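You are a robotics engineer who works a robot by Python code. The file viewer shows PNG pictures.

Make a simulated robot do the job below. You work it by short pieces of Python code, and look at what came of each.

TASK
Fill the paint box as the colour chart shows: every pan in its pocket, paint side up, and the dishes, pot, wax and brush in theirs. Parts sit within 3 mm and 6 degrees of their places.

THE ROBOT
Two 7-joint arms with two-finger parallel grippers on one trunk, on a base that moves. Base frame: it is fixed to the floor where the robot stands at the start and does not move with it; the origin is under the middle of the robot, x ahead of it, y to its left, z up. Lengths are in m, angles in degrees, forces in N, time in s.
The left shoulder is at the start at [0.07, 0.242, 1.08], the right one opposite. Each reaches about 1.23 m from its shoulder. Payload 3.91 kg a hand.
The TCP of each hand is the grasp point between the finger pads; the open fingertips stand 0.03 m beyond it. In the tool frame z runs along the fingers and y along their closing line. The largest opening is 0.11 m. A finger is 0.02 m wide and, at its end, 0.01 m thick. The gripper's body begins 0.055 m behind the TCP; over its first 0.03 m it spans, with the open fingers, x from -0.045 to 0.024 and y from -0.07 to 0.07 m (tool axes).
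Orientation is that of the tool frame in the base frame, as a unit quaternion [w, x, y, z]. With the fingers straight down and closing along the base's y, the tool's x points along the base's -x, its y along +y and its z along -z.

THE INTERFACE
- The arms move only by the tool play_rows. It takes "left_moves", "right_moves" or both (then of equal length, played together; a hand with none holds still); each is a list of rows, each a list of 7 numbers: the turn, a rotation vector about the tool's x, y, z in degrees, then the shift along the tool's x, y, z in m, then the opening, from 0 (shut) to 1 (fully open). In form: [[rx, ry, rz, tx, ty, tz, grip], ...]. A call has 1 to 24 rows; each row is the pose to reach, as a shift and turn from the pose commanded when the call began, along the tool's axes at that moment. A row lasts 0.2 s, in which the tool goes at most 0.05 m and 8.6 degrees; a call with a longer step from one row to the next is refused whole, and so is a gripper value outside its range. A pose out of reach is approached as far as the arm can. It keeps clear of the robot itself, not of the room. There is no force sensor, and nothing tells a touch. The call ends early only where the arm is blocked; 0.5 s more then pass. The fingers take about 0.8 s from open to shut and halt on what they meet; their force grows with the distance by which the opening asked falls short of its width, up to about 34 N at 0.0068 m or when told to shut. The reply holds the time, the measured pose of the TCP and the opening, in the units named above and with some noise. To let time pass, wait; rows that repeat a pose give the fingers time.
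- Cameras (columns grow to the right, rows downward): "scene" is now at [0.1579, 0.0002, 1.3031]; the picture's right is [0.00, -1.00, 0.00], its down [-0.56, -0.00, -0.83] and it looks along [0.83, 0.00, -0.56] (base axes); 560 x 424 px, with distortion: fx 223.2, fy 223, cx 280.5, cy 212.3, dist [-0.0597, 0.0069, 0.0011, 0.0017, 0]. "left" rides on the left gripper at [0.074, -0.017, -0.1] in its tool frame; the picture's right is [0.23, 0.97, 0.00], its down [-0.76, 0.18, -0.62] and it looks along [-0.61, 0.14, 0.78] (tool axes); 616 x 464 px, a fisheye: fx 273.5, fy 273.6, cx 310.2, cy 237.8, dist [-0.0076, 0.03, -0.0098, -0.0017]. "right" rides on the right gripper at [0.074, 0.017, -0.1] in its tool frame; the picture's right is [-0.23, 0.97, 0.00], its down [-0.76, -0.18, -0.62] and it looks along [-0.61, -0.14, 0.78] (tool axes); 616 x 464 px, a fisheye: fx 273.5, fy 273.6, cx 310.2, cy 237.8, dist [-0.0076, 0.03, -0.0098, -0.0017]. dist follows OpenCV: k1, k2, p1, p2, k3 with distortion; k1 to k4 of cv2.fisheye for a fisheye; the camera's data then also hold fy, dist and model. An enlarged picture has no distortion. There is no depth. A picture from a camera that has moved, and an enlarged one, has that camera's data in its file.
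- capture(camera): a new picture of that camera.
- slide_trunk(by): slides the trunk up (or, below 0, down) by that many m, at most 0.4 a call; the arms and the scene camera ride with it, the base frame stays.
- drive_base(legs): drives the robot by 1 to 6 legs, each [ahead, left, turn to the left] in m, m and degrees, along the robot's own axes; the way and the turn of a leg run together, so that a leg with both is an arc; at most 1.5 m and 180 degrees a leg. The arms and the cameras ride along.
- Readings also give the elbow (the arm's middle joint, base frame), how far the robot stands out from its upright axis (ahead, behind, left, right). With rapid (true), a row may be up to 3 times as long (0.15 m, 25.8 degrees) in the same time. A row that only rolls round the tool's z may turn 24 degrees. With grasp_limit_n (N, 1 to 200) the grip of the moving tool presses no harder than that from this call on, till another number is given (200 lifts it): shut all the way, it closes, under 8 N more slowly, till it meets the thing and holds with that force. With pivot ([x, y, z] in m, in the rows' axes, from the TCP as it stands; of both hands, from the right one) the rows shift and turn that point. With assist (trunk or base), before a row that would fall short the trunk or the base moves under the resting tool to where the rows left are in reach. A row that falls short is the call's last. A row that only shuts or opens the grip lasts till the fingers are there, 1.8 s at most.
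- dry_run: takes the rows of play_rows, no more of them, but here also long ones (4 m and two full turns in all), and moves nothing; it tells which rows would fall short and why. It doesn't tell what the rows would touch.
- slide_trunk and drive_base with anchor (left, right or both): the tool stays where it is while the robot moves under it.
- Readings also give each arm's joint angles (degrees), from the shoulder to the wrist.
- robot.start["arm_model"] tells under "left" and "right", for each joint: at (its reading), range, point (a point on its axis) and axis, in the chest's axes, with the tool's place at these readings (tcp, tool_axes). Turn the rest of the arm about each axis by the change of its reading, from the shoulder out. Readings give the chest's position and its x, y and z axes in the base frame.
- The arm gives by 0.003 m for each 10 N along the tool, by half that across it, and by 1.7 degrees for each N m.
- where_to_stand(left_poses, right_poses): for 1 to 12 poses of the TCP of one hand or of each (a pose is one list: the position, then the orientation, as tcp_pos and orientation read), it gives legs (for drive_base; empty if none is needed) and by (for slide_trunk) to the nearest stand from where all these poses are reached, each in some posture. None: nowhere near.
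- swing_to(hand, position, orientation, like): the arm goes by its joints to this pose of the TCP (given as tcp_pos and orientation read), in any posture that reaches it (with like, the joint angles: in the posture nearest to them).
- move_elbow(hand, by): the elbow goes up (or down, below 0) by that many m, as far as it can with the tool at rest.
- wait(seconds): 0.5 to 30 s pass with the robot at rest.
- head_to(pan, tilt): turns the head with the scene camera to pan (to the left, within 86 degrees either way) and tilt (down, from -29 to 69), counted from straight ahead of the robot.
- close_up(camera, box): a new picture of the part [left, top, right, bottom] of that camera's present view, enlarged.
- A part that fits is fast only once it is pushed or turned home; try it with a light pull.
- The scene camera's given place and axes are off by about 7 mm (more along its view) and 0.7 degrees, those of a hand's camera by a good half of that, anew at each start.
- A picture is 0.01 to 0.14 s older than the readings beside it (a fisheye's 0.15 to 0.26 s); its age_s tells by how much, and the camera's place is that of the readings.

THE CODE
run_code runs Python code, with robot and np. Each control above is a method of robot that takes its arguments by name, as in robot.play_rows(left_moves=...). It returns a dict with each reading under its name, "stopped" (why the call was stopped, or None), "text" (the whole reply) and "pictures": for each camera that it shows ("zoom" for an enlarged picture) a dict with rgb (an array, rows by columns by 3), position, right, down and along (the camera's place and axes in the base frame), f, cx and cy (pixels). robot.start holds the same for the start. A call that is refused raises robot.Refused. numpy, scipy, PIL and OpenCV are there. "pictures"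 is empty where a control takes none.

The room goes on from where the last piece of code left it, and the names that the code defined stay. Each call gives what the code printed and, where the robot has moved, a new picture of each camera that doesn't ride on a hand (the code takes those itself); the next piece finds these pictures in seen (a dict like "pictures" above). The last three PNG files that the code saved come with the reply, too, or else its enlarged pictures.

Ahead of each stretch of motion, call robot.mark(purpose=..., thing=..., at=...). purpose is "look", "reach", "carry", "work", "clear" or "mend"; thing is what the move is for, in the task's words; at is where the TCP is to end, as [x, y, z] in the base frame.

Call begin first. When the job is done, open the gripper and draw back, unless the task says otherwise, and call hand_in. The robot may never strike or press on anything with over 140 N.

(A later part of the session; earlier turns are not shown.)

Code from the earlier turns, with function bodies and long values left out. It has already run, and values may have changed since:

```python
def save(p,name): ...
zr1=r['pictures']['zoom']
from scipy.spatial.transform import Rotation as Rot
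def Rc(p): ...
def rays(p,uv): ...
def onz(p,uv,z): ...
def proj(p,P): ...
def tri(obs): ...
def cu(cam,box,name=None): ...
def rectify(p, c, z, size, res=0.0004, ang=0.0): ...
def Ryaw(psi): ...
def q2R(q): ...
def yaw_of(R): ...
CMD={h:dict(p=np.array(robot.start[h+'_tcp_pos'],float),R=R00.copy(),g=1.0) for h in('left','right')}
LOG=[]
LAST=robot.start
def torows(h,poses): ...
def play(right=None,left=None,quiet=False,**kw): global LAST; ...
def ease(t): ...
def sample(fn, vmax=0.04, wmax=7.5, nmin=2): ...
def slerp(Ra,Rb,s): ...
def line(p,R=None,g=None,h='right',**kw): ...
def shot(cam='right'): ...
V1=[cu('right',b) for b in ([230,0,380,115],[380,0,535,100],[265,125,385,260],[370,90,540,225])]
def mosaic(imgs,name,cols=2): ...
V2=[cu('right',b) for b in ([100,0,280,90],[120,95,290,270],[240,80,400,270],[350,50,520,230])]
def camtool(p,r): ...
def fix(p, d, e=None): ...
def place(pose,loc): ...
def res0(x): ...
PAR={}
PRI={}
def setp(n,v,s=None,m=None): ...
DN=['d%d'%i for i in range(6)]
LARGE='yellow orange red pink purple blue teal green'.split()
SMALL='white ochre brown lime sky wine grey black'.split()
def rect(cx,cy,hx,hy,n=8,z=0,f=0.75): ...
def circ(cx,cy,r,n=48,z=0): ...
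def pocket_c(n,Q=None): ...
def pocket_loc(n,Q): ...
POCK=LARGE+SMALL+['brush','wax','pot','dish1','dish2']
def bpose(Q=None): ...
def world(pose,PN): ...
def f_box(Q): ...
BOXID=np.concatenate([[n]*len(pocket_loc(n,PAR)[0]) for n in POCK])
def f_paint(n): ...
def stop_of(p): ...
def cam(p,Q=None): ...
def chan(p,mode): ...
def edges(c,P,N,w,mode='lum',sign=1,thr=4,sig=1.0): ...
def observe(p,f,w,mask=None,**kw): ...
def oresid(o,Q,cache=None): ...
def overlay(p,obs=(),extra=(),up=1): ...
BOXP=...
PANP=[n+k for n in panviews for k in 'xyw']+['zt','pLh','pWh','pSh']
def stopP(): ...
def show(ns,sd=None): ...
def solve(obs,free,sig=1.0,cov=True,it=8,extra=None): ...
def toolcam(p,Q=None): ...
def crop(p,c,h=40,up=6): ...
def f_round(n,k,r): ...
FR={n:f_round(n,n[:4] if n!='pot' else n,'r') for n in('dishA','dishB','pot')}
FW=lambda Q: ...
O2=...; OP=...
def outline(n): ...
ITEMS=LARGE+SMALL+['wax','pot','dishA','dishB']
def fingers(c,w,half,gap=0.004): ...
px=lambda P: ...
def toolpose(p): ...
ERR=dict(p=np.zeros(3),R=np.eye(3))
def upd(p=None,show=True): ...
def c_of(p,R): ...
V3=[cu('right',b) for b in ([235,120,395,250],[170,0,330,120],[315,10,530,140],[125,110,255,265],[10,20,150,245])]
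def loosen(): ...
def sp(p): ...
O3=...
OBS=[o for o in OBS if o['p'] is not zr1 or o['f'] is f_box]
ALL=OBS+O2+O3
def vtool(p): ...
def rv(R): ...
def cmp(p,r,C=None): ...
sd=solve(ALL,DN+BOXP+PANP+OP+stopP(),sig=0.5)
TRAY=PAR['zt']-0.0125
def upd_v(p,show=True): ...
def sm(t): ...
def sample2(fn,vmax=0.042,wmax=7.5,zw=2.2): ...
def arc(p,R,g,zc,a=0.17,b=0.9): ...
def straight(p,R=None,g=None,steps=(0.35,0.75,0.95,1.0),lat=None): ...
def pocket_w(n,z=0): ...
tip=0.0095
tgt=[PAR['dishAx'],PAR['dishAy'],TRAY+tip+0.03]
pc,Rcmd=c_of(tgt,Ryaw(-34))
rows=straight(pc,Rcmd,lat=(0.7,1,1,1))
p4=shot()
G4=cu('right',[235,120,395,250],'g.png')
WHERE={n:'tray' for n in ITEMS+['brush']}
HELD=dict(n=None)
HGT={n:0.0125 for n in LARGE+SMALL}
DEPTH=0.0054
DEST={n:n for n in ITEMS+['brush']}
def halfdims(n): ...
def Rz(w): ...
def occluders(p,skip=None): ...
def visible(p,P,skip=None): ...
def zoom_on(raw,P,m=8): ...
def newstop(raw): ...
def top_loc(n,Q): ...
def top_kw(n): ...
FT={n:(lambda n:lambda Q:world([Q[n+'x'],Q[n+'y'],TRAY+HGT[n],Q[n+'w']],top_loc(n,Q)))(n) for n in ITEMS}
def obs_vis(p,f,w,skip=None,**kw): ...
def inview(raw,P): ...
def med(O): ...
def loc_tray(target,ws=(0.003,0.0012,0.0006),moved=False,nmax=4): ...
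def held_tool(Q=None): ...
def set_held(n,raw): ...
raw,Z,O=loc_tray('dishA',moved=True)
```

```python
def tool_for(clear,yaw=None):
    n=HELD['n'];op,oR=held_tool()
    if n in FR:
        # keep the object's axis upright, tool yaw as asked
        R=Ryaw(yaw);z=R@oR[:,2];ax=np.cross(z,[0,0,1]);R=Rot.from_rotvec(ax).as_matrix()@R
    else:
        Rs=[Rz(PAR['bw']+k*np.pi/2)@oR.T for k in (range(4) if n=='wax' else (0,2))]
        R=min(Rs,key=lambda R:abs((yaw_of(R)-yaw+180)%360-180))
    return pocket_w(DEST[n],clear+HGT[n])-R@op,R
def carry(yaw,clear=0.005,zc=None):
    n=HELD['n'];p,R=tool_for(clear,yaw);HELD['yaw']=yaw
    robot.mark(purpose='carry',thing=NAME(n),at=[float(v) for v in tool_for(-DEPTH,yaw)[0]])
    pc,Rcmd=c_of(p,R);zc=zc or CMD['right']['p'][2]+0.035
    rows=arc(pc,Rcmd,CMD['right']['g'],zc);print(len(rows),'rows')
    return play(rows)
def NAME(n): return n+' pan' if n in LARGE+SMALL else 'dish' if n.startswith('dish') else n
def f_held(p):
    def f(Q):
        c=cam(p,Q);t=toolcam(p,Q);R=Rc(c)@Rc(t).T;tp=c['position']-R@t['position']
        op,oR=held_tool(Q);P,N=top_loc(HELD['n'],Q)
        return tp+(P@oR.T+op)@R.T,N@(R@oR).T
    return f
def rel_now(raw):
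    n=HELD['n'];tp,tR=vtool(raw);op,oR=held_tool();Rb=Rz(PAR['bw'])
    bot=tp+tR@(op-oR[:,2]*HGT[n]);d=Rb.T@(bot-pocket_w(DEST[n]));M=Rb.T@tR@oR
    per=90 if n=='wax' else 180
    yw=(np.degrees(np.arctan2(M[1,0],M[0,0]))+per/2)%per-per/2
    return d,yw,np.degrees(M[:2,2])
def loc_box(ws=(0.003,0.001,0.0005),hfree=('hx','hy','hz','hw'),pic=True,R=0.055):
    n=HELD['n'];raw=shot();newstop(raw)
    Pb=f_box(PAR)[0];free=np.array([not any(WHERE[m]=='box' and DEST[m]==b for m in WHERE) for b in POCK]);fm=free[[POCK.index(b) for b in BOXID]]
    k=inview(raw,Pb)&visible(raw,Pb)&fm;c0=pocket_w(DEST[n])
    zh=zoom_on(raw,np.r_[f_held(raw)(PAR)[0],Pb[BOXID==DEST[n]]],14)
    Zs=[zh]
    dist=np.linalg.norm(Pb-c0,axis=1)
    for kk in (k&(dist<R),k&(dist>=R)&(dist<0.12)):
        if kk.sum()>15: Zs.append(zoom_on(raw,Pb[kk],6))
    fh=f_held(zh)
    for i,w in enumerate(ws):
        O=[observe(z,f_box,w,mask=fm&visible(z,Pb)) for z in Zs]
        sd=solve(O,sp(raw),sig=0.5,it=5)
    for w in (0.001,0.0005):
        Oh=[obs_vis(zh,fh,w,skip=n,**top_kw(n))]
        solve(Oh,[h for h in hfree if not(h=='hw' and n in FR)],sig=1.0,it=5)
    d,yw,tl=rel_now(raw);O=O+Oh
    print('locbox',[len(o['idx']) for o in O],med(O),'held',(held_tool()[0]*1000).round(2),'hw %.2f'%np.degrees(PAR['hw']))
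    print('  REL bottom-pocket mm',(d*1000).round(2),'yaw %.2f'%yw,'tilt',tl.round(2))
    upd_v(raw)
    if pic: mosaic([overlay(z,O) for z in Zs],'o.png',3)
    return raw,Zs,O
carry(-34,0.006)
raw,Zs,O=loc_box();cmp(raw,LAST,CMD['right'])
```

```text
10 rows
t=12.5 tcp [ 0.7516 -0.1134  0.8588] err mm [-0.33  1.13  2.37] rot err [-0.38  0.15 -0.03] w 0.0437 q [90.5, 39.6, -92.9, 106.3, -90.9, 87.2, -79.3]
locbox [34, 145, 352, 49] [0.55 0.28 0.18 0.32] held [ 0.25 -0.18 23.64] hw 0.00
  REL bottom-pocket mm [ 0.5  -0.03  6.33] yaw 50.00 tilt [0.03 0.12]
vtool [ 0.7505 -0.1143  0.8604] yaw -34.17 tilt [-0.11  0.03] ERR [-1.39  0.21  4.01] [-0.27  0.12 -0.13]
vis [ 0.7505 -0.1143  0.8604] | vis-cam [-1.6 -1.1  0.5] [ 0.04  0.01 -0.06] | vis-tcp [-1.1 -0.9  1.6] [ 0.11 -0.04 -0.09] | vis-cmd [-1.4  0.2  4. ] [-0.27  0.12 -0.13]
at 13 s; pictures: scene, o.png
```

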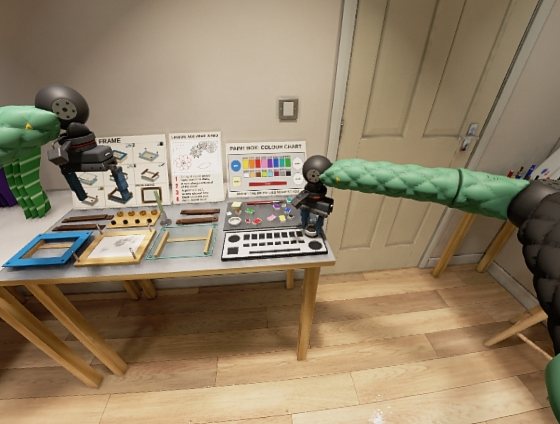

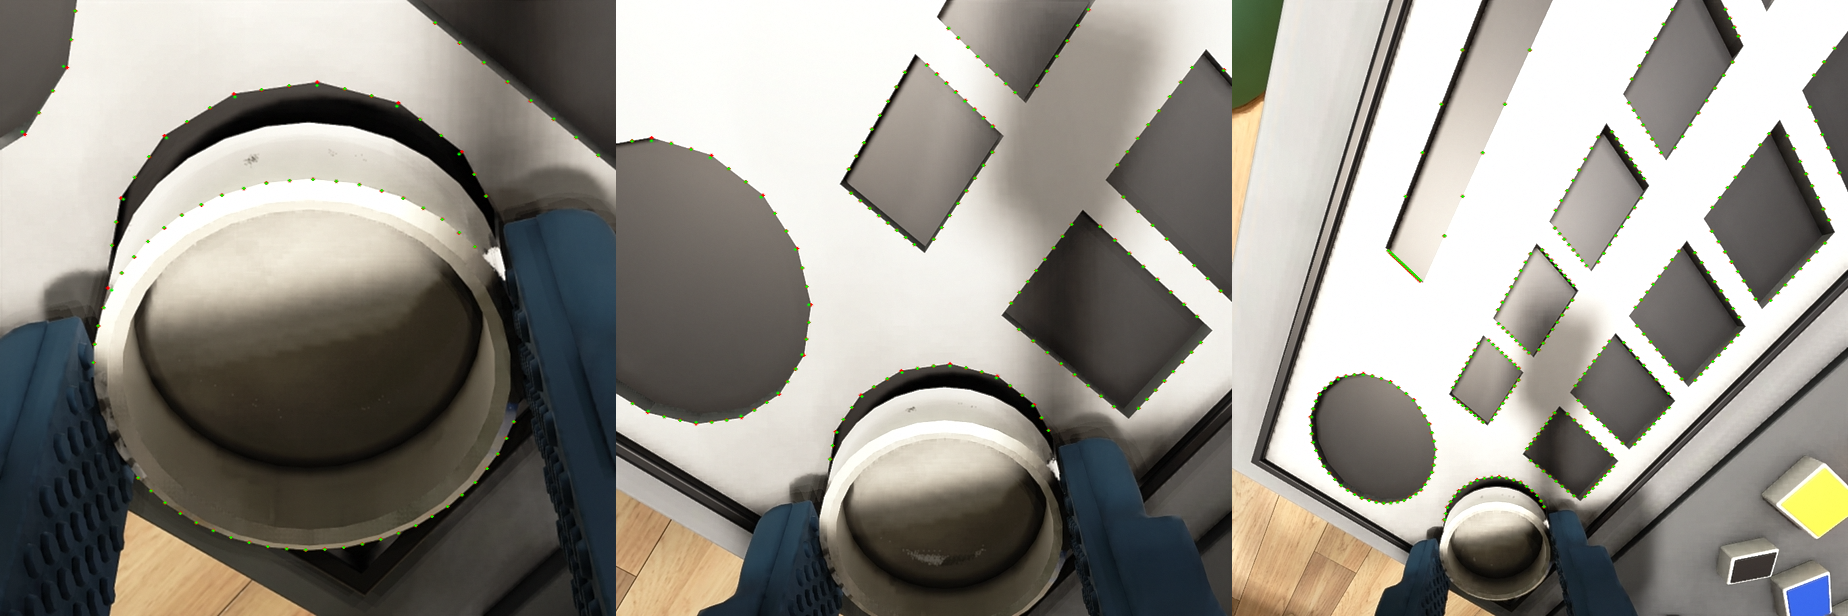

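```python
def lower(clear,steps=(0.5,0.9,1.0),lat=(0.8,1,1),off=(0,0)):
    p,R=tool_for(clear,HELD['yaw']);p=p+Rz(PAR['bw'])@np.r_[off,0];pc,Rcmd=c_of(p,R)
    return play(straight(pc,Rcmd,steps=steps,lat=lat))
lower(0.0012)
raw,Zs,O=loc_box();cmp(raw,LAST,CMD['right'])
```

```text
t=13.3 tcp [ 0.7501 -0.1132  0.8527] err mm [-1.32  1.43  1.4 ] rot err [-0.03  0.15 -0.21] w 0.0437 q [90.0, 39.8, -93.0, 106.4, -91.1, 86.6, -79.3]
locbox [24, 135, 347, 50] [0.8  0.29 0.2  0.36] held [ 0.25 -0.23 23.74] hw 0.00
  REL bottom-pocket mm [0.78 0.61 1.29] yaw 50.02 tilt [ 0.05 -0.35]
vtool [ 0.7508 -0.1139  0.8555] yaw -34.15 tilt [0.36 0.09] ERR [-0.59  0.69  4.22] [ 0.07  0.2  -0.28]
vis [ 0.7508 -0.1139  0.8555] | vis-cam [ 0.1 -0.7  2. ] [ 0.12 -0.    0.06] | vis-tcp [ 0.7 -0.7  2.8] [ 0.1   0.05 -0.07] | vis-cmd [-0.6  0.7  4.2] [ 0.07  0.2  -0.28]
at 13 s; pictures: scene, o.png
```

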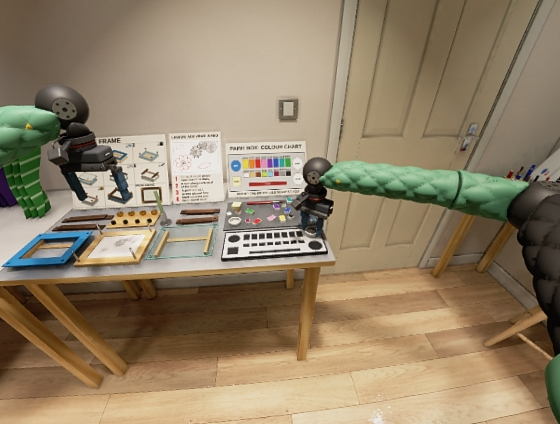

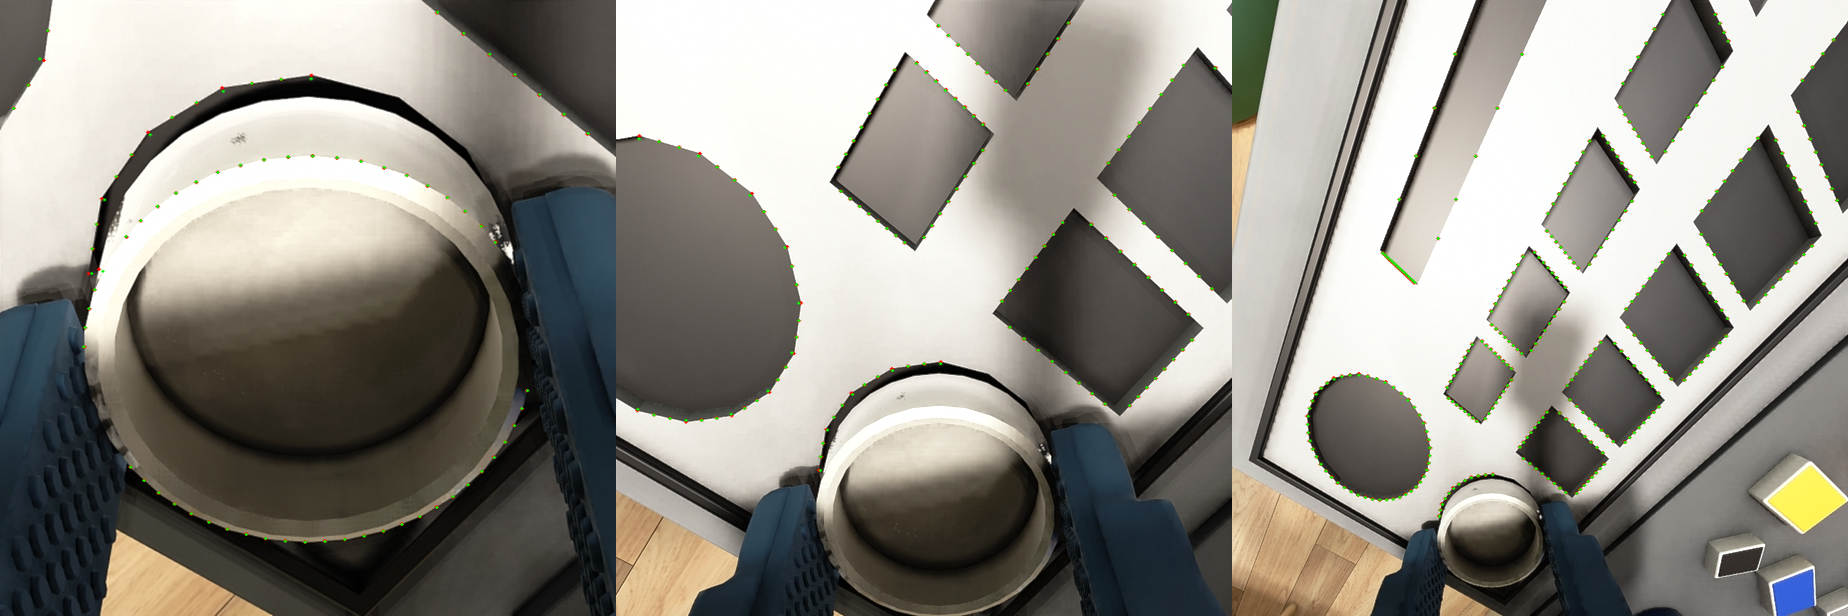

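```python
def wait(s=0.5):
    global LAST
    LAST=robot.wait(seconds=s);print('t',LAST['clock'],LAST['right_tcp_pos'],LAST['right_joint angles'],LAST['chest position'],LAST['chest axes'][2])
wait()
raw,Zs,O=loc_box(pic=False);cmp(raw,LAST,CMD['right'])
for l in LOG: print(l['r']['clock'],l['r']['chest position'],l['r']['chest axes'][2],l['r']['right_elbow'],l['r']['trunk travel left (down, up)'])
```

```text
t 13.8 [0.7501, -0.1134, 0.8529] [90.0, 39.8, -92.9, 106.4, -91.1, 86.7, -79.3] [0.0102, 0.0032, 1.0755] [0.0088, 0.002, 1.0]
locbox [19, 130, 342, 50] [0.84 0.29 0.2  0.28] held [ 0.21 -0.23 23.78] hw 0.00
  REL bottom-pocket mm [0.83 1.34 0.02] yaw 50.01 tilt [ 0.04 -0.34]
vtool [ 0.7508 -0.1132  0.8543] yaw -34.17 tilt [0.34 0.08] ERR [-0.66  1.45  2.98] [ 0.06  0.19 -0.29]
vis [ 0.7508 -0.1132  0.8543] | vis-cam [-0.   0.2  0.6] [ 0.1  -0.01  0.05] | vis-tcp [0.7 0.2 1.4] [ 0.09  0.04 -0.09] | vis-cmd [-0.7  1.4  3. ] [ 0.06  0.19 -0.29]
2.8 [0.009, 0.0025, 1.0769] [0.0089, 0.0022, 1.0] [0.5257, -0.5237, 1.1495] [-0.525, 0.415]
4.6 [0.0104, 0.0024, 1.0771] [0.0094, 0.0033, 1.0] [0.5877, -0.4093, 1.1112] [-0.525, 0.415]
7.1 [0.0101, 0.0052, 1.0764] [0.0097, 0.0038, 0.9999] [0.6013, -0.355, 1.0773] [-0.525, 0.415]
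9.4 [0.0099, 0.0051, 1.0765] [0.0095, 0.0037, 0.9999] [0.6023, -0.3506, 1.0672] [-0.525, 0.415]
12.5 [0.0101, 0.0032, 1.0755] [0.0088, 0.002, 1.0] [0.508, -0.5564, 1.078] [-0.525, 0.415]
13.3 [0.0102, 0.0032, 1.0755] [0.0088, 0.002, 1.0] [0.5061, -0.5602, 1.0769] [-0.525, 0.415]
at 14 s; pictures: scene, 084_zoom.png, 085_zoom.png, 086_zoom.png
```

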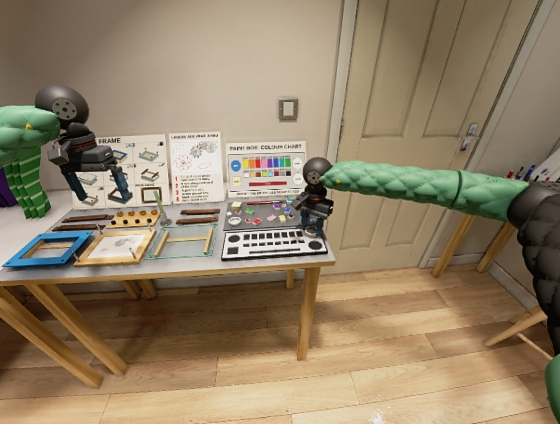

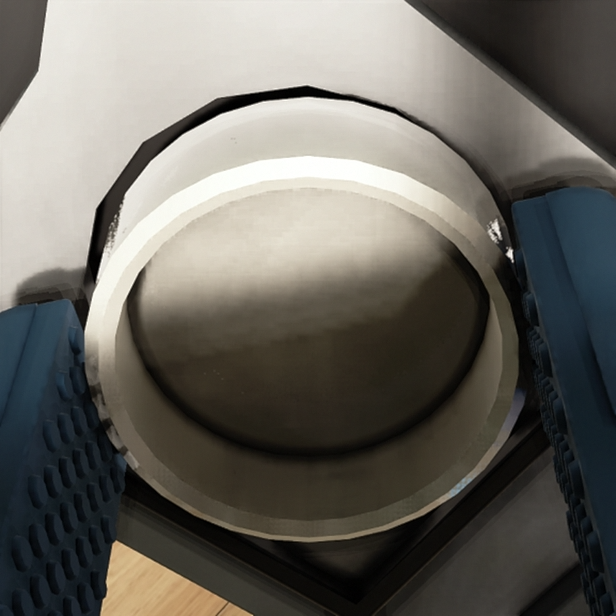

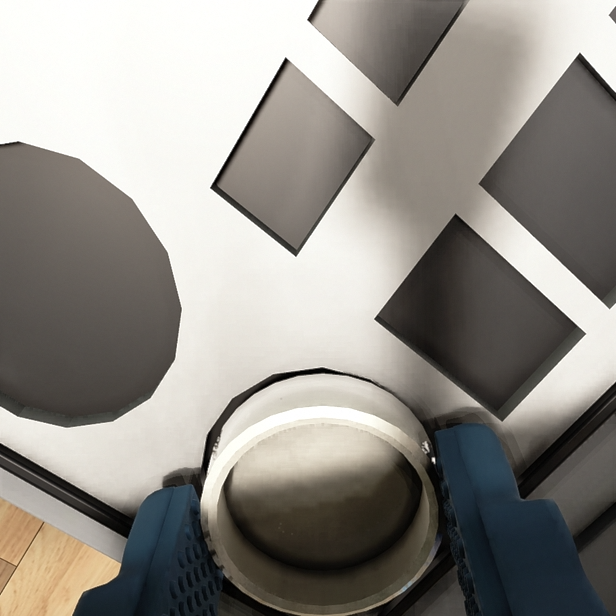

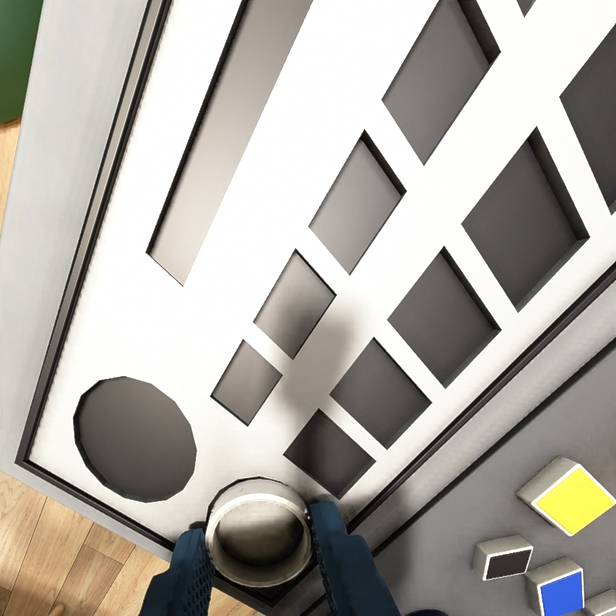

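```python
DATA=[]
def rec(raw,tag):
    vp,vR=vtool(raw);DATA.append(dict(tag=tag,vp=vp,vR=vR,cmd=dict(CMD['right']),q=np.array(LAST['right_joint angles']),r={k:v for k,v in LAST.items() if k!='pictures'}))
rec(raw,'dishA touch')
def wait(s=0.5):
    global LAST
    LAST=robot.wait(seconds=s)
def nudge(raw,clear,steps=(0.3,1.0),lat=(1,1),gain=1.0,dyaw=0.0):
    d,yw,tl=rel_now(raw);C=CMD['right'];mv=Rz(PAR['bw'])@np.r_[-gain*d[:2],clear-d[2]]
    print('  move mm',(mv*1000).round(2),'dyaw %.2f'%dyaw)
    return play(straight(C['p']+mv,Rz(np.radians(dyaw))@C['R'],steps=steps,lat=lat),quiet=True)
nudge(raw,-0.001);wait()
raw,Zs,O=loc_box();rec(raw,'dishA nudge');print(LAST['right_joint angles'])
```

```text
move mm [-0.68 -1.42 -1.02] dyaw 0.00
locbox [15, 128, 338, 49] [0.77 0.29 0.19 0.34] held [ 0.23 -0.2  23.65] hw 0.00
  REL bottom-pocket mm [-0.45 -0.12 -0.85] yaw 50.02 tilt [ 0.04 -0.33]
vtool [ 0.7496 -0.1148  0.8533] yaw -34.16 tilt [0.34 0.08] ERR [-1.1   1.25  3.01] [ 0.05  0.19 -0.28]
[89.9, 40.0, -93.0, 106.6, -91.2, 86.6, -79.3]
at 15 s; pictures: scene, o.png
```

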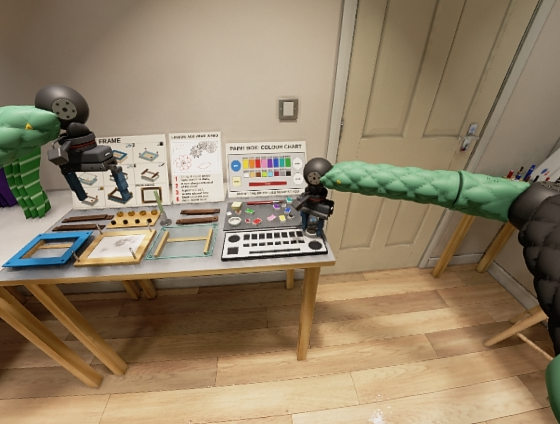

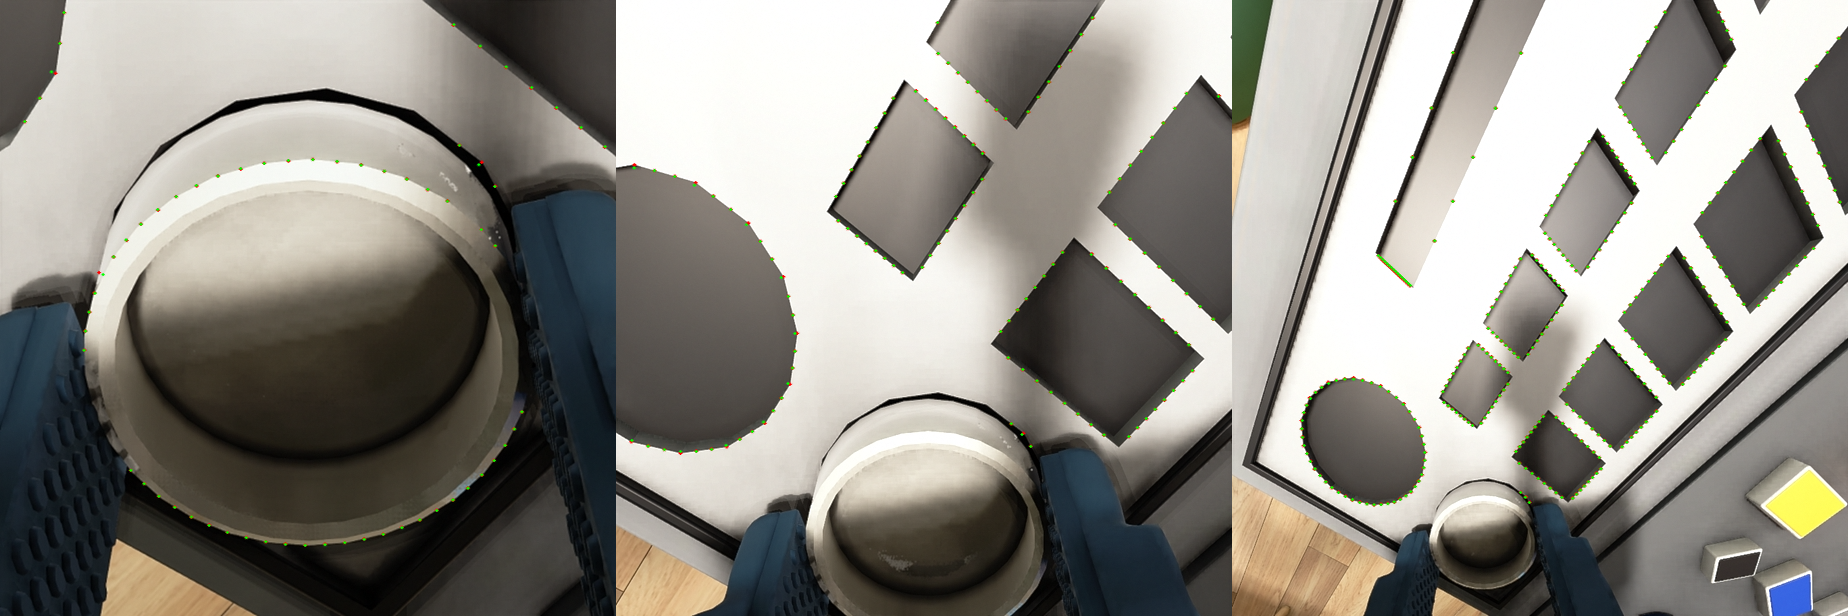

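```python
nudge(raw,-DEPTH-0.0005,steps=(0.3,0.75,1.0),lat=(1,1,1),gain=0.7);wait()
raw,Zs,O=loc_box();rec(raw,'dishA down');print(LAST['right_joint angles'])
```

```text
move mm [ 0.31  0.12 -5.05] dyaw 0.00
locbox [18, 131, 340, 50] [1.04 0.33 0.19 0.44] held [ 0.45 -0.17 23.36] hw 0.00
  REL bottom-pocket mm [-0.48 -0.27 -4.62] yaw 50.02 tilt [ 0.09 -0.2 ]
vtool [ 0.7498 -0.115   0.8492] yaw -34.15 tilt [0.2  0.12] ERR [-1.23  0.94  3.99] [-0.08  0.23 -0.28]
[89.7, 39.9, -93.1, 106.5, -91.4, 86.5, -79.4]
at 17 s; pictures: scene, o.png
```

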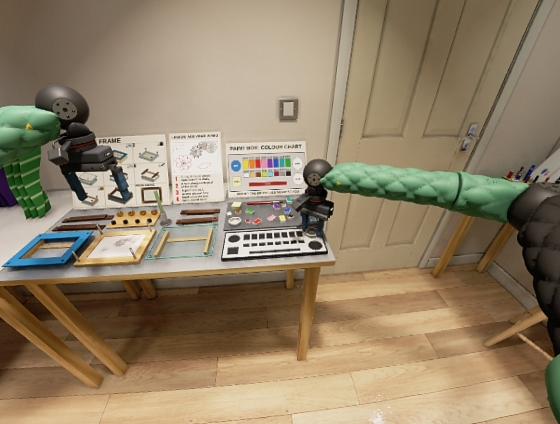

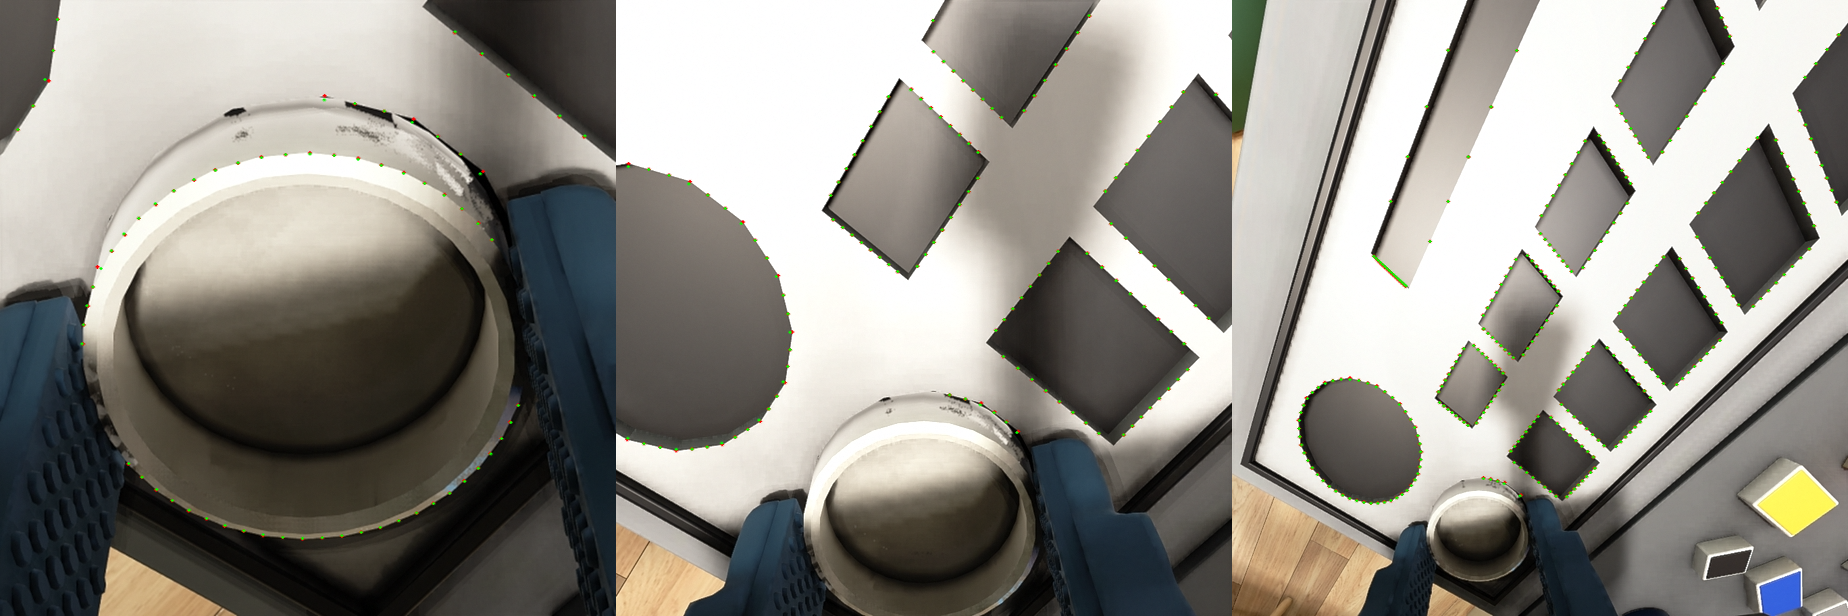

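```python
SEAT={}
def release(width):
    n=HELD['n'];C=CMD['right']
    robot.mark(purpose='clear',thing=NAME(n),at=[float(v) for v in C['p']+ERR['p']])
    play([(C['p'],C['R'],width/0.11)],quiet=True)
    for k,v in zip(('hx','hy','hz','hw'),(0.001,0.001,0.001,0.03)): PRI[k]=(PAR[k],v)
    raw,Zs,O=loc_box(ws=(0.002,0.0007),pic=False);SEAT[n]=rel_now(raw)
    WHERE[n]='box';HELD['n']=None
    return overlay(Zs[0],O)
def reach(n,yaw,width,zc=None,above=0.010):
    top=TRAY+HGT[n];p=[PAR[n+'x'],PAR[n+'y'],top+0.03+above]
    robot.mark(purpose='reach',thing=NAME(n),at=[float(p[0]),float(p[1]),float(TRAY+TIP(n)+0.03)])
    pc,Rcmd=c_of(p,Ryaw(yaw));HELD['gyaw']=yaw
    rows=arc(pc,Rcmd,width/0.11,zc or pc[2]+0.022,b=0.85);print(len(rows),'rows')
    play(rows)
def TIP(n): return 0.0065 if n in LARGE+SMALL else 0.0095 if n.startswith('dish') else 0.009 if n=='wax' else 0.022
im=release(0.054)
reach('dishB',-34,0.056)
raw,Z,O=loc_tray('dishB',moved=True);upd_v(raw);rec(raw,'hover dishB')
mosaic([im,overlay(Z['dishB'],O),raw],'o.png',3)
```

```text
locbox [23, 132, 338, 60] [0.88 0.3  0.17 1.22] held [ 0.68  0.2  21.8 ] hw 0.00
  REL bottom-pocket mm [-0.3  -0.19 -4.9 ] yaw 50.01 tilt [-0.3 -0.1]
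vtool [ 0.7497 -0.1153  0.8474] yaw -34.16 tilt [ 0.14 -0.28] ERR [-1.34  0.65  2.16] [-0.14 -0.17 -0.29]
12 rows
t=21.0 tcp [0.8137 0.1613 0.8608] err mm [-2.93 -1.14 -0.07] rot err [ 0.14 -0.02  0.1 ] w 0.0557 q [89.5, 10.4, -91.5, 81.5, -90.4, 87.9, -75.3]
loc [] [64, 336] [0.22 0.14] sd z 0.07
vtool [0.8142 0.1626 0.8631] yaw -33.65 tilt [0.29 0.21] ERR [-2.48  0.16  2.27] [0.15 0.04 0.06]
at 21 s; pictures: scene, o.png
```

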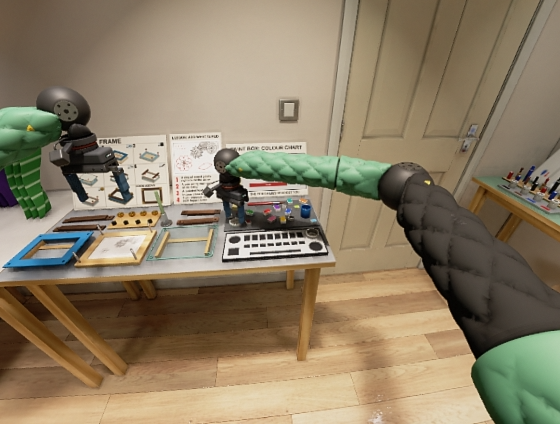

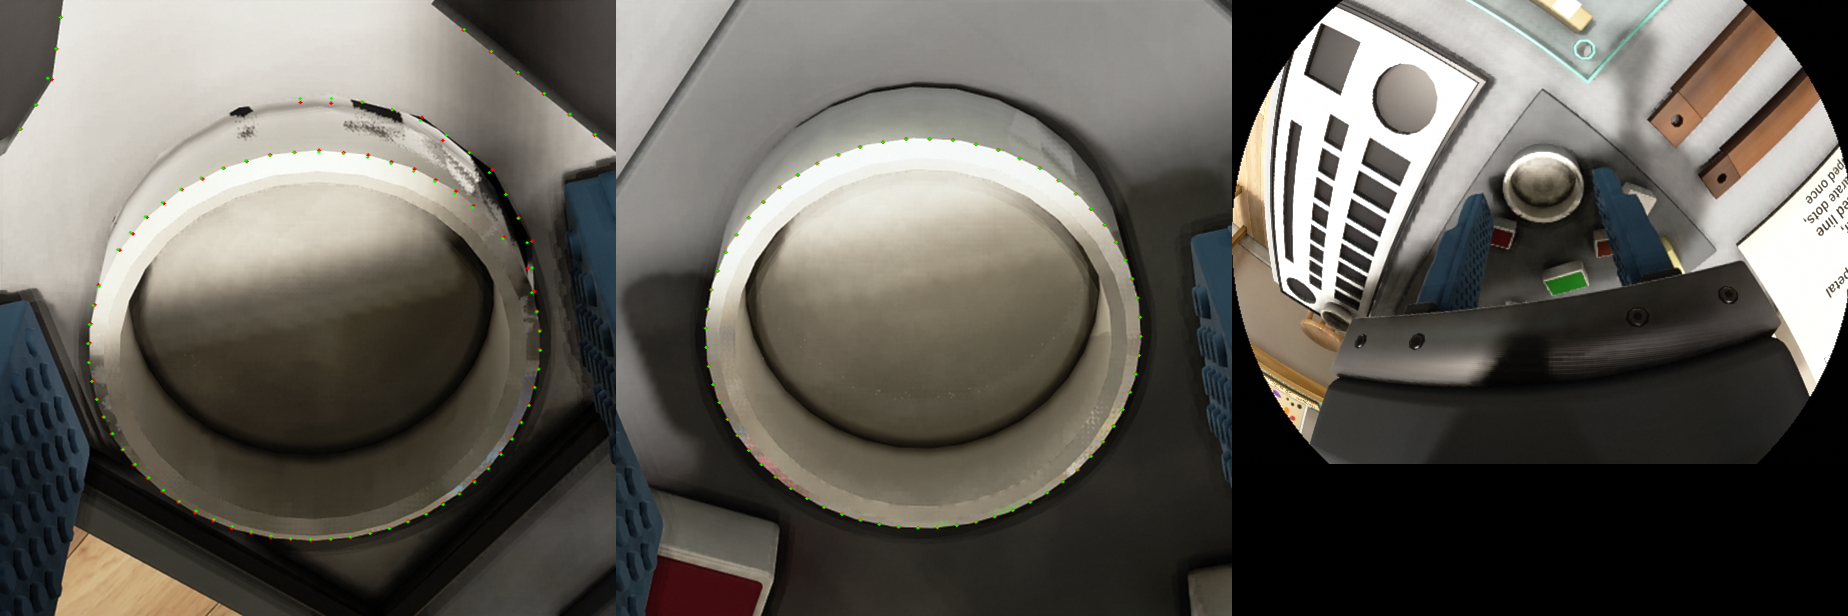

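```python
wait();raw,Z,O=loc_tray('dishB',moved=False);upd_v(raw);rec(raw,'hover dishB settled')
def grasp(n,force=12):
    yaw=HELD['gyaw']
    if n not in FR:
        per=90 if n=='wax' else 180
        yaw=yaw+((np.degrees(PAR[n+'w'])-90-yaw+per/2)%per-per/2)
    tgt=[PAR[n+'x'],PAR[n+'y'],TRAY+TIP(n)+0.03]
    pc,Rcmd=c_of(tgt,Ryaw(yaw))
    rows=straight(pc,Rcmd,lat=(0.8,1,1,1));rows.append((pc,Rcmd,0.0))
    play(rows,grasp_limit_n=force)
    raw,Z,O=loc_tray(n,moved=True,ws=(0.003,0.0015,0.0008,0.0005));set_held(n,raw);upd_v(raw);rec(raw,'grip '+n)
    return overlay(Z[n],O)
PAR['dishBw']=np.radians(56)
im=grasp('dishB');mosaic([im],'o.png',1)
```

```text
loc [] [64, 340] [0.2  0.11] sd z 0.04
vtool [0.8142 0.1623 0.8634] yaw -33.66 tilt [0.29 0.22] ERR [-2.39 -0.09  2.56] [0.15 0.05 0.05]
t=23.6 tcp [0.8173 0.1616 0.8452] err mm [-0.5  -1.48  1.74] rot err [-0.07  0.12 -0.03] w 0.0442 q [88.7, 10.1, -92.2, 81.0, -91.4, 87.2, -74.9]
loc [] [52, 350] [0.26 0.13] sd z 0.07
held dishB [ 0.74 -0.2  23.61] X axis in tool [ 0.0024  1.     -0.0021] Z [-0.0017 -0.0021 -1.    ]
vtool [0.816  0.1636 0.8466] yaw -34.14 tilt [-0.15 -0.01] ERR [-1.84  0.48  3.19] [-0.01  0.04 -0.09]
at 24 s; pictures: scene, o.png
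```

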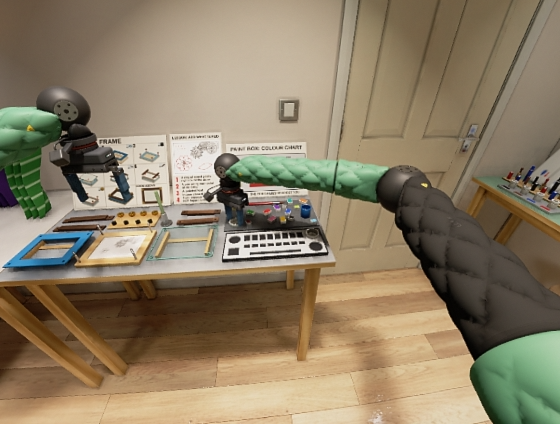

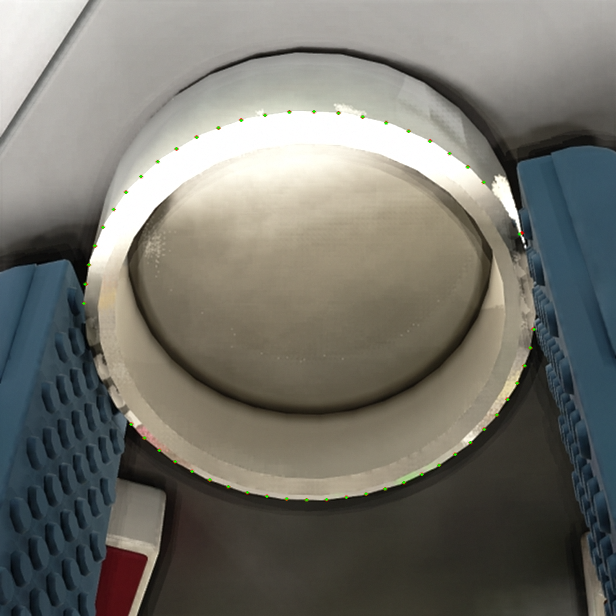

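```python
def carry(yaw,clear=0.0035,zc=None):
    n=HELD['n'];p,R=tool_for(clear,yaw);HELD['yaw']=yaw
    robot.mark(purpose='carry',thing=NAME(n),at=[float(v) for v in tool_for(-DEPTH,yaw)[0]])
    pc,Rcmd=c_of(p,R);zc=zc or CMD['right']['p'][2]+0.036
    rows=arc(pc,Rcmd,CMD['right']['g'],zc,b=0.8);print(len(rows),'rows')
    play(rows,quiet=True);wait()
    raw,Zs,O=loc_box();rec(raw,'over '+n);return raw
DEPTH=0.005
raw=carry(-34,0.004)
```

```text
12 rows
locbox [18, 86, 353, 44] [0.22 0.4  0.09 0.25] held [ 0.68 -0.23 23.7 ] hw 0.00
  REL bottom-pocket mm [ 0.1  -1.56  3.9 ] yaw 49.95 tilt [0.08 0.14]
vtool [ 0.693  -0.122   0.8581] yaw -34.23 tilt [-0.3   0.05] ERR [-1.57 -0.9   3.17] [-0.15  0.1  -0.32]
at 27 s; pictures: scene, o.png
```

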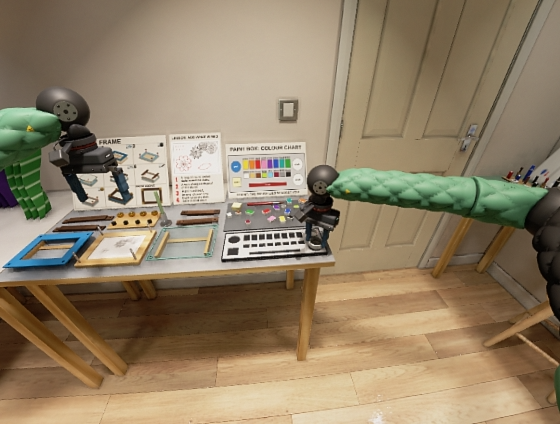

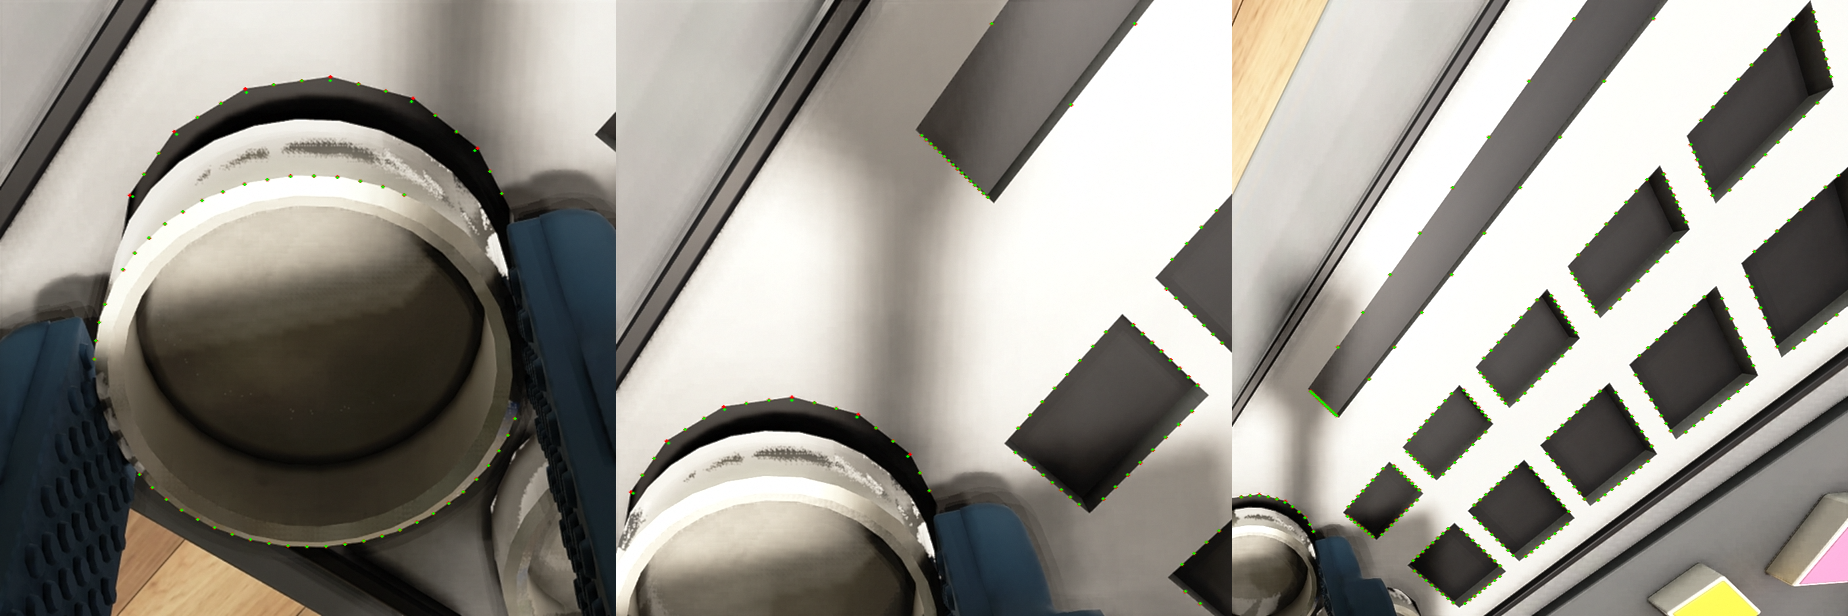

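```python
def step(raw,clear,tag,steps=(0.25,0.7,1.0),lat=(1,1,1),gain=1.0,yawgain=1.0):
    d,yw,tl=rel_now(raw);dy=0 if HELD['n'] in FR or abs(yw)<0.2 else -yw*yawgain
    nudge(raw,clear,steps=steps,lat=lat,gain=gain,dyaw=dy);wait()
    raw,Zs,O=loc_box();rec(raw,tag+' '+HELD['n']);print('  q',LAST['right_joint angles']);return raw
print(LAST['right_joint angles'])
raw=step(raw,-0.0015,'in')
```

```text
[89.5, 43.0, -92.5, 114.5, -92.0, 87.6, -74.4]
  move mm [-0.27  1.54 -5.4 ] dyaw 0.00
locbox [3, 67, 339, 46] [0.58 0.25 0.11 0.27] held [ 0.72 -0.18 23.54] hw 0.00
  REL bottom-pocket mm [ 0.13  0.86 -2.13] yaw 49.95 tilt [0.  0.1]
vtool [ 0.6928 -0.1197  0.8519] yaw -34.23 tilt [-0.26 -0.02] ERR [-1.56 -0.13  2.38] [-0.11  0.03 -0.32]
  q [90.2, 42.8, -93.6, 114.5, -91.7, 86.9, -74.2]
at 29 s; pictures: scene, o.png
```

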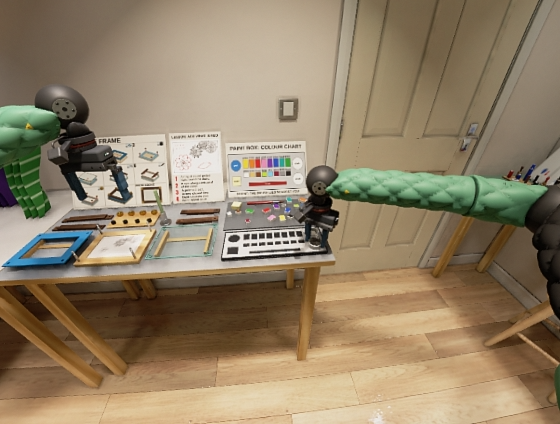

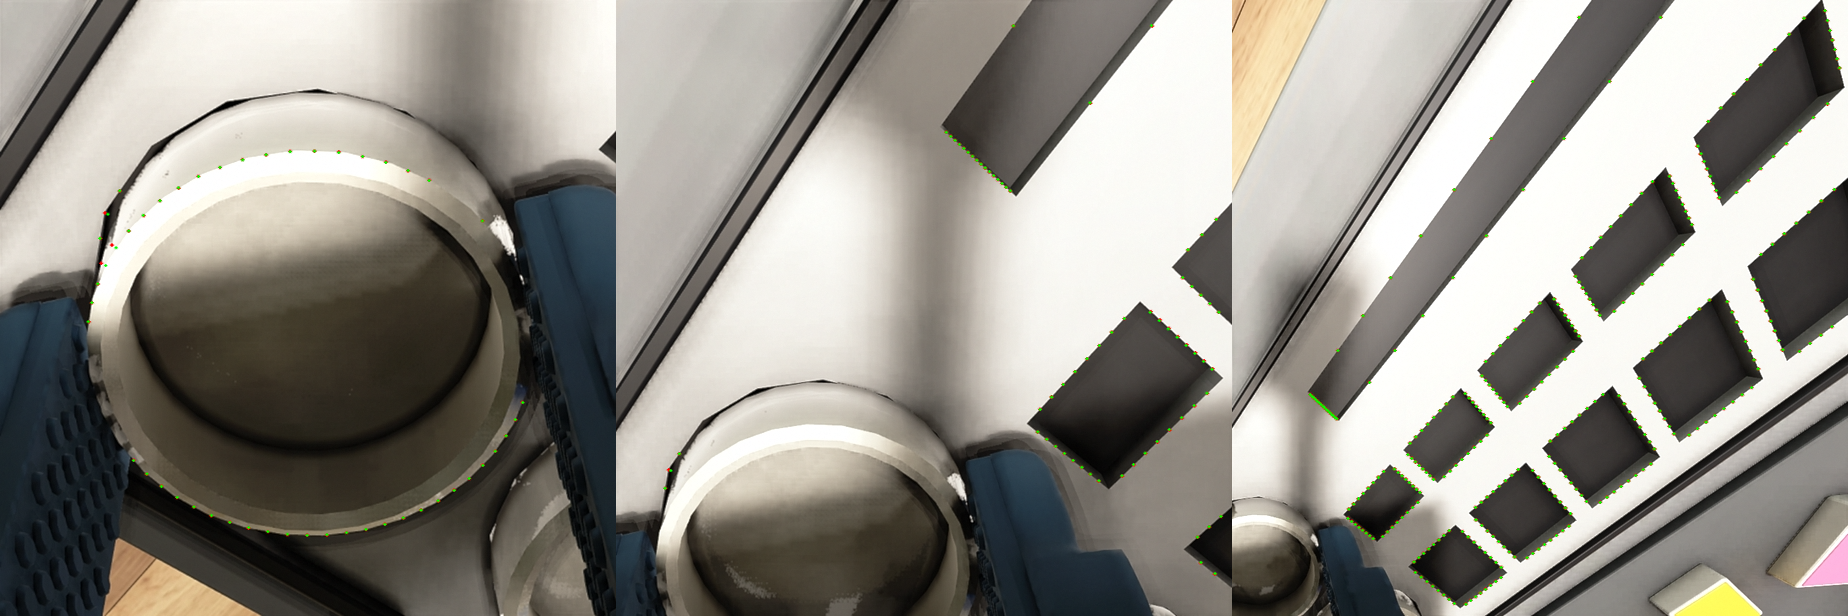

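```python
def finish(raw,width):
    nudge(raw,-DEPTH,steps=(0.6,1.0),lat=(1,1),gain=0.7)
    return release(width)
im=finish(raw,0.054)
reach('wax',-7.7,0.045)
raw,Z,O=loc_tray('wax',moved=True);upd_v(raw);rec(raw,'hover wax');print([PAR['wax'+k] for k in 'xyw'])
mosaic([im,overlay(Z['wax'],O),raw],'o.png',3)
```

```text
move mm [-0.03 -0.61 -2.87] dyaw 0.00
locbox [0, 52, 403, 59] [0.22 0.11 0.27] held [ 0.78 -0.32 24.34] hw 0.00
  REL bottom-pocket mm [-0.16  0.31 -5.43] yaw 49.94 tilt [0.06 0.16]
vtool [ 0.6927 -0.1201  0.8494] yaw -34.24 tilt [-0.32  0.03] ERR [-1.61  0.03  2.76] [-0.18  0.08 -0.34]
13 rows
t=33.7 tcp [0.9243 0.1727 0.8635] err mm [-3.28 -1.73  1.71] rot err [-0.06  0.07 -0.09] w 0.0449 q [89.8, 2.8, -91.4, 59.9, -89.8, 88.1, -115.5]
loc ['brown', 'green', 'wine', 'red'] [56, 56, 56, 0, 56] [0.79 0.21 0.31 0.38] sd z 0.06
vtool [0.9245 0.1744 0.8639] yaw -7.40 tilt [ 0.46 -0.07] ERR [-3.08  0.01  2.15] [ 0.29  0.01 -0.04]
[0.9260302746983831, 0.17479980158818467, -0.13852680321665184]
at 34 s; pictures: scene, o.png
```

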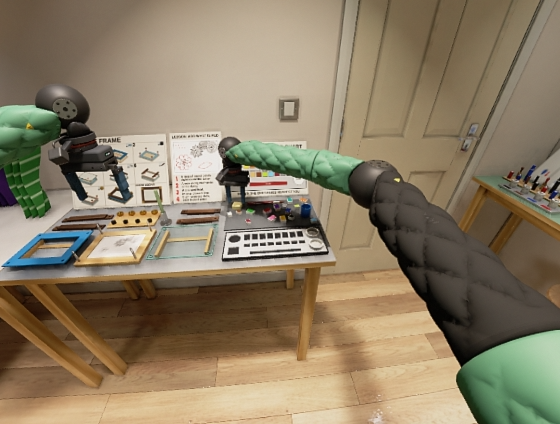

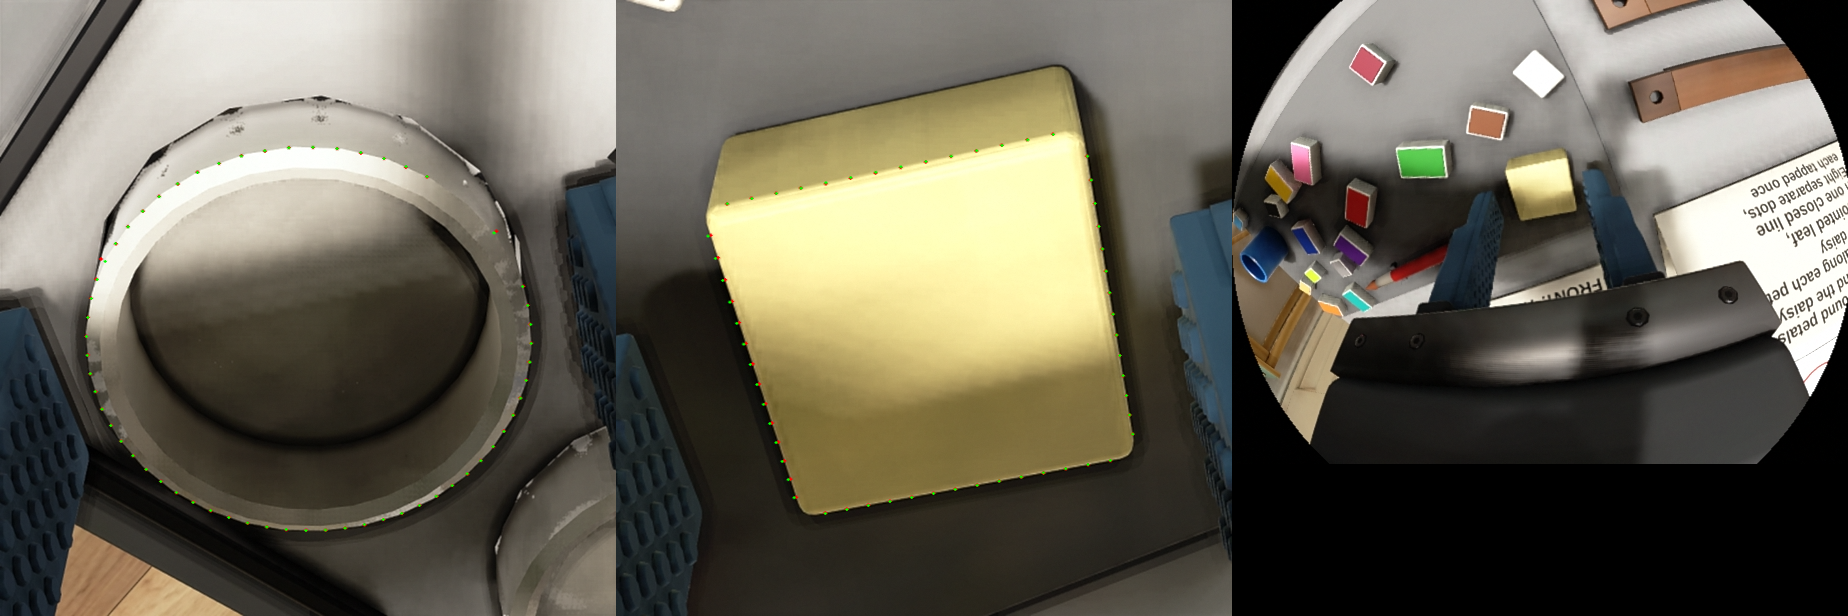

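```python
def top_loc(n,Q):
    if n in LARGE+SMALL: return rect(0,0,Q['pLh'] if n in LARGE else Q['pSh'],Q['pWh'],n=14,f=0.85)
    if n=='wax':
        P,N=rect(0,0,Q['waxh'],Q['waxh'],n=14,f=0.8);P[14:28,2]=-HGT['wax'];return P,N
    return circ(0,0,Q['potr' if n=='pot' else 'dishr'],64)
yel=lambda a:(a[...,0]-a[...,2])/(a[...,0]+20)*300
def top_kw(n): return dict(mode='min',sign=1) if n in LARGE+SMALL else dict(mode=yel,sign=-1) if n=='wax' else dict(mode=2,sign=-1) if n=='pot' else dict(sign=-1)
setp('waxH',HGT['wax'],1)
def fwx(Q):
    P,N=rect(0,0,Q['waxh'],Q['waxh'],n=14,f=0.8);P[:,2]=Q['waxH'];P[14:28,2]=0;return world([Q['waxx'],Q['waxy'],TRAY,Q['waxw']],(P,N))
for w in (0.001,0.0006):
    Ow=[observe(Z['wax'],fwx,w,**top_kw('wax'))];sd=solve(Ow,['waxx','waxy','waxw','waxh','waxH'],sig=0.5)
show(['waxx','waxy','waxw','waxh','waxH'],sd);print(med(Ow))
im0=overlay(Z['wax'],Ow)
HGT['wax']=PAR['waxH']
im=grasp('wax');mosaic([im0,im],'o.png',2)
```

```text
waxx=927.18(0.02), waxy=174.56(0.01), waxw=-8.00(0.82), waxh=17.38(0.02), waxH=16.18(0.07)
[0.13]
t=35.9 tcp [0.9282 0.1731 0.845 ] err mm [-2.06 -1.45  1.63] rot err [-0.05  0.14  0.05] w 0.0336 q [88.9, 2.1, -92.0, 58.5, -90.3, 87.5, -115.7]
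loc ['brown', 'green', 'wine', 'red'] [56, 56, 56, 0, 32] [0.64 0.48 0.25 0.15] sd z 0.05
held wax [ 0.25 -0.19 23.66] X axis in tool [-1.      0.0009  0.0026] Z [-0.0026 -0.0058 -1.    ]
vtool [0.9277 0.1748 0.8464] yaw -7.94 tilt [-0.35 -0.1 ] ERR [-2.53  0.22  2.99] [-0.06 -0.09  0.03]
at 36 s; pictures: scene, o.png
```

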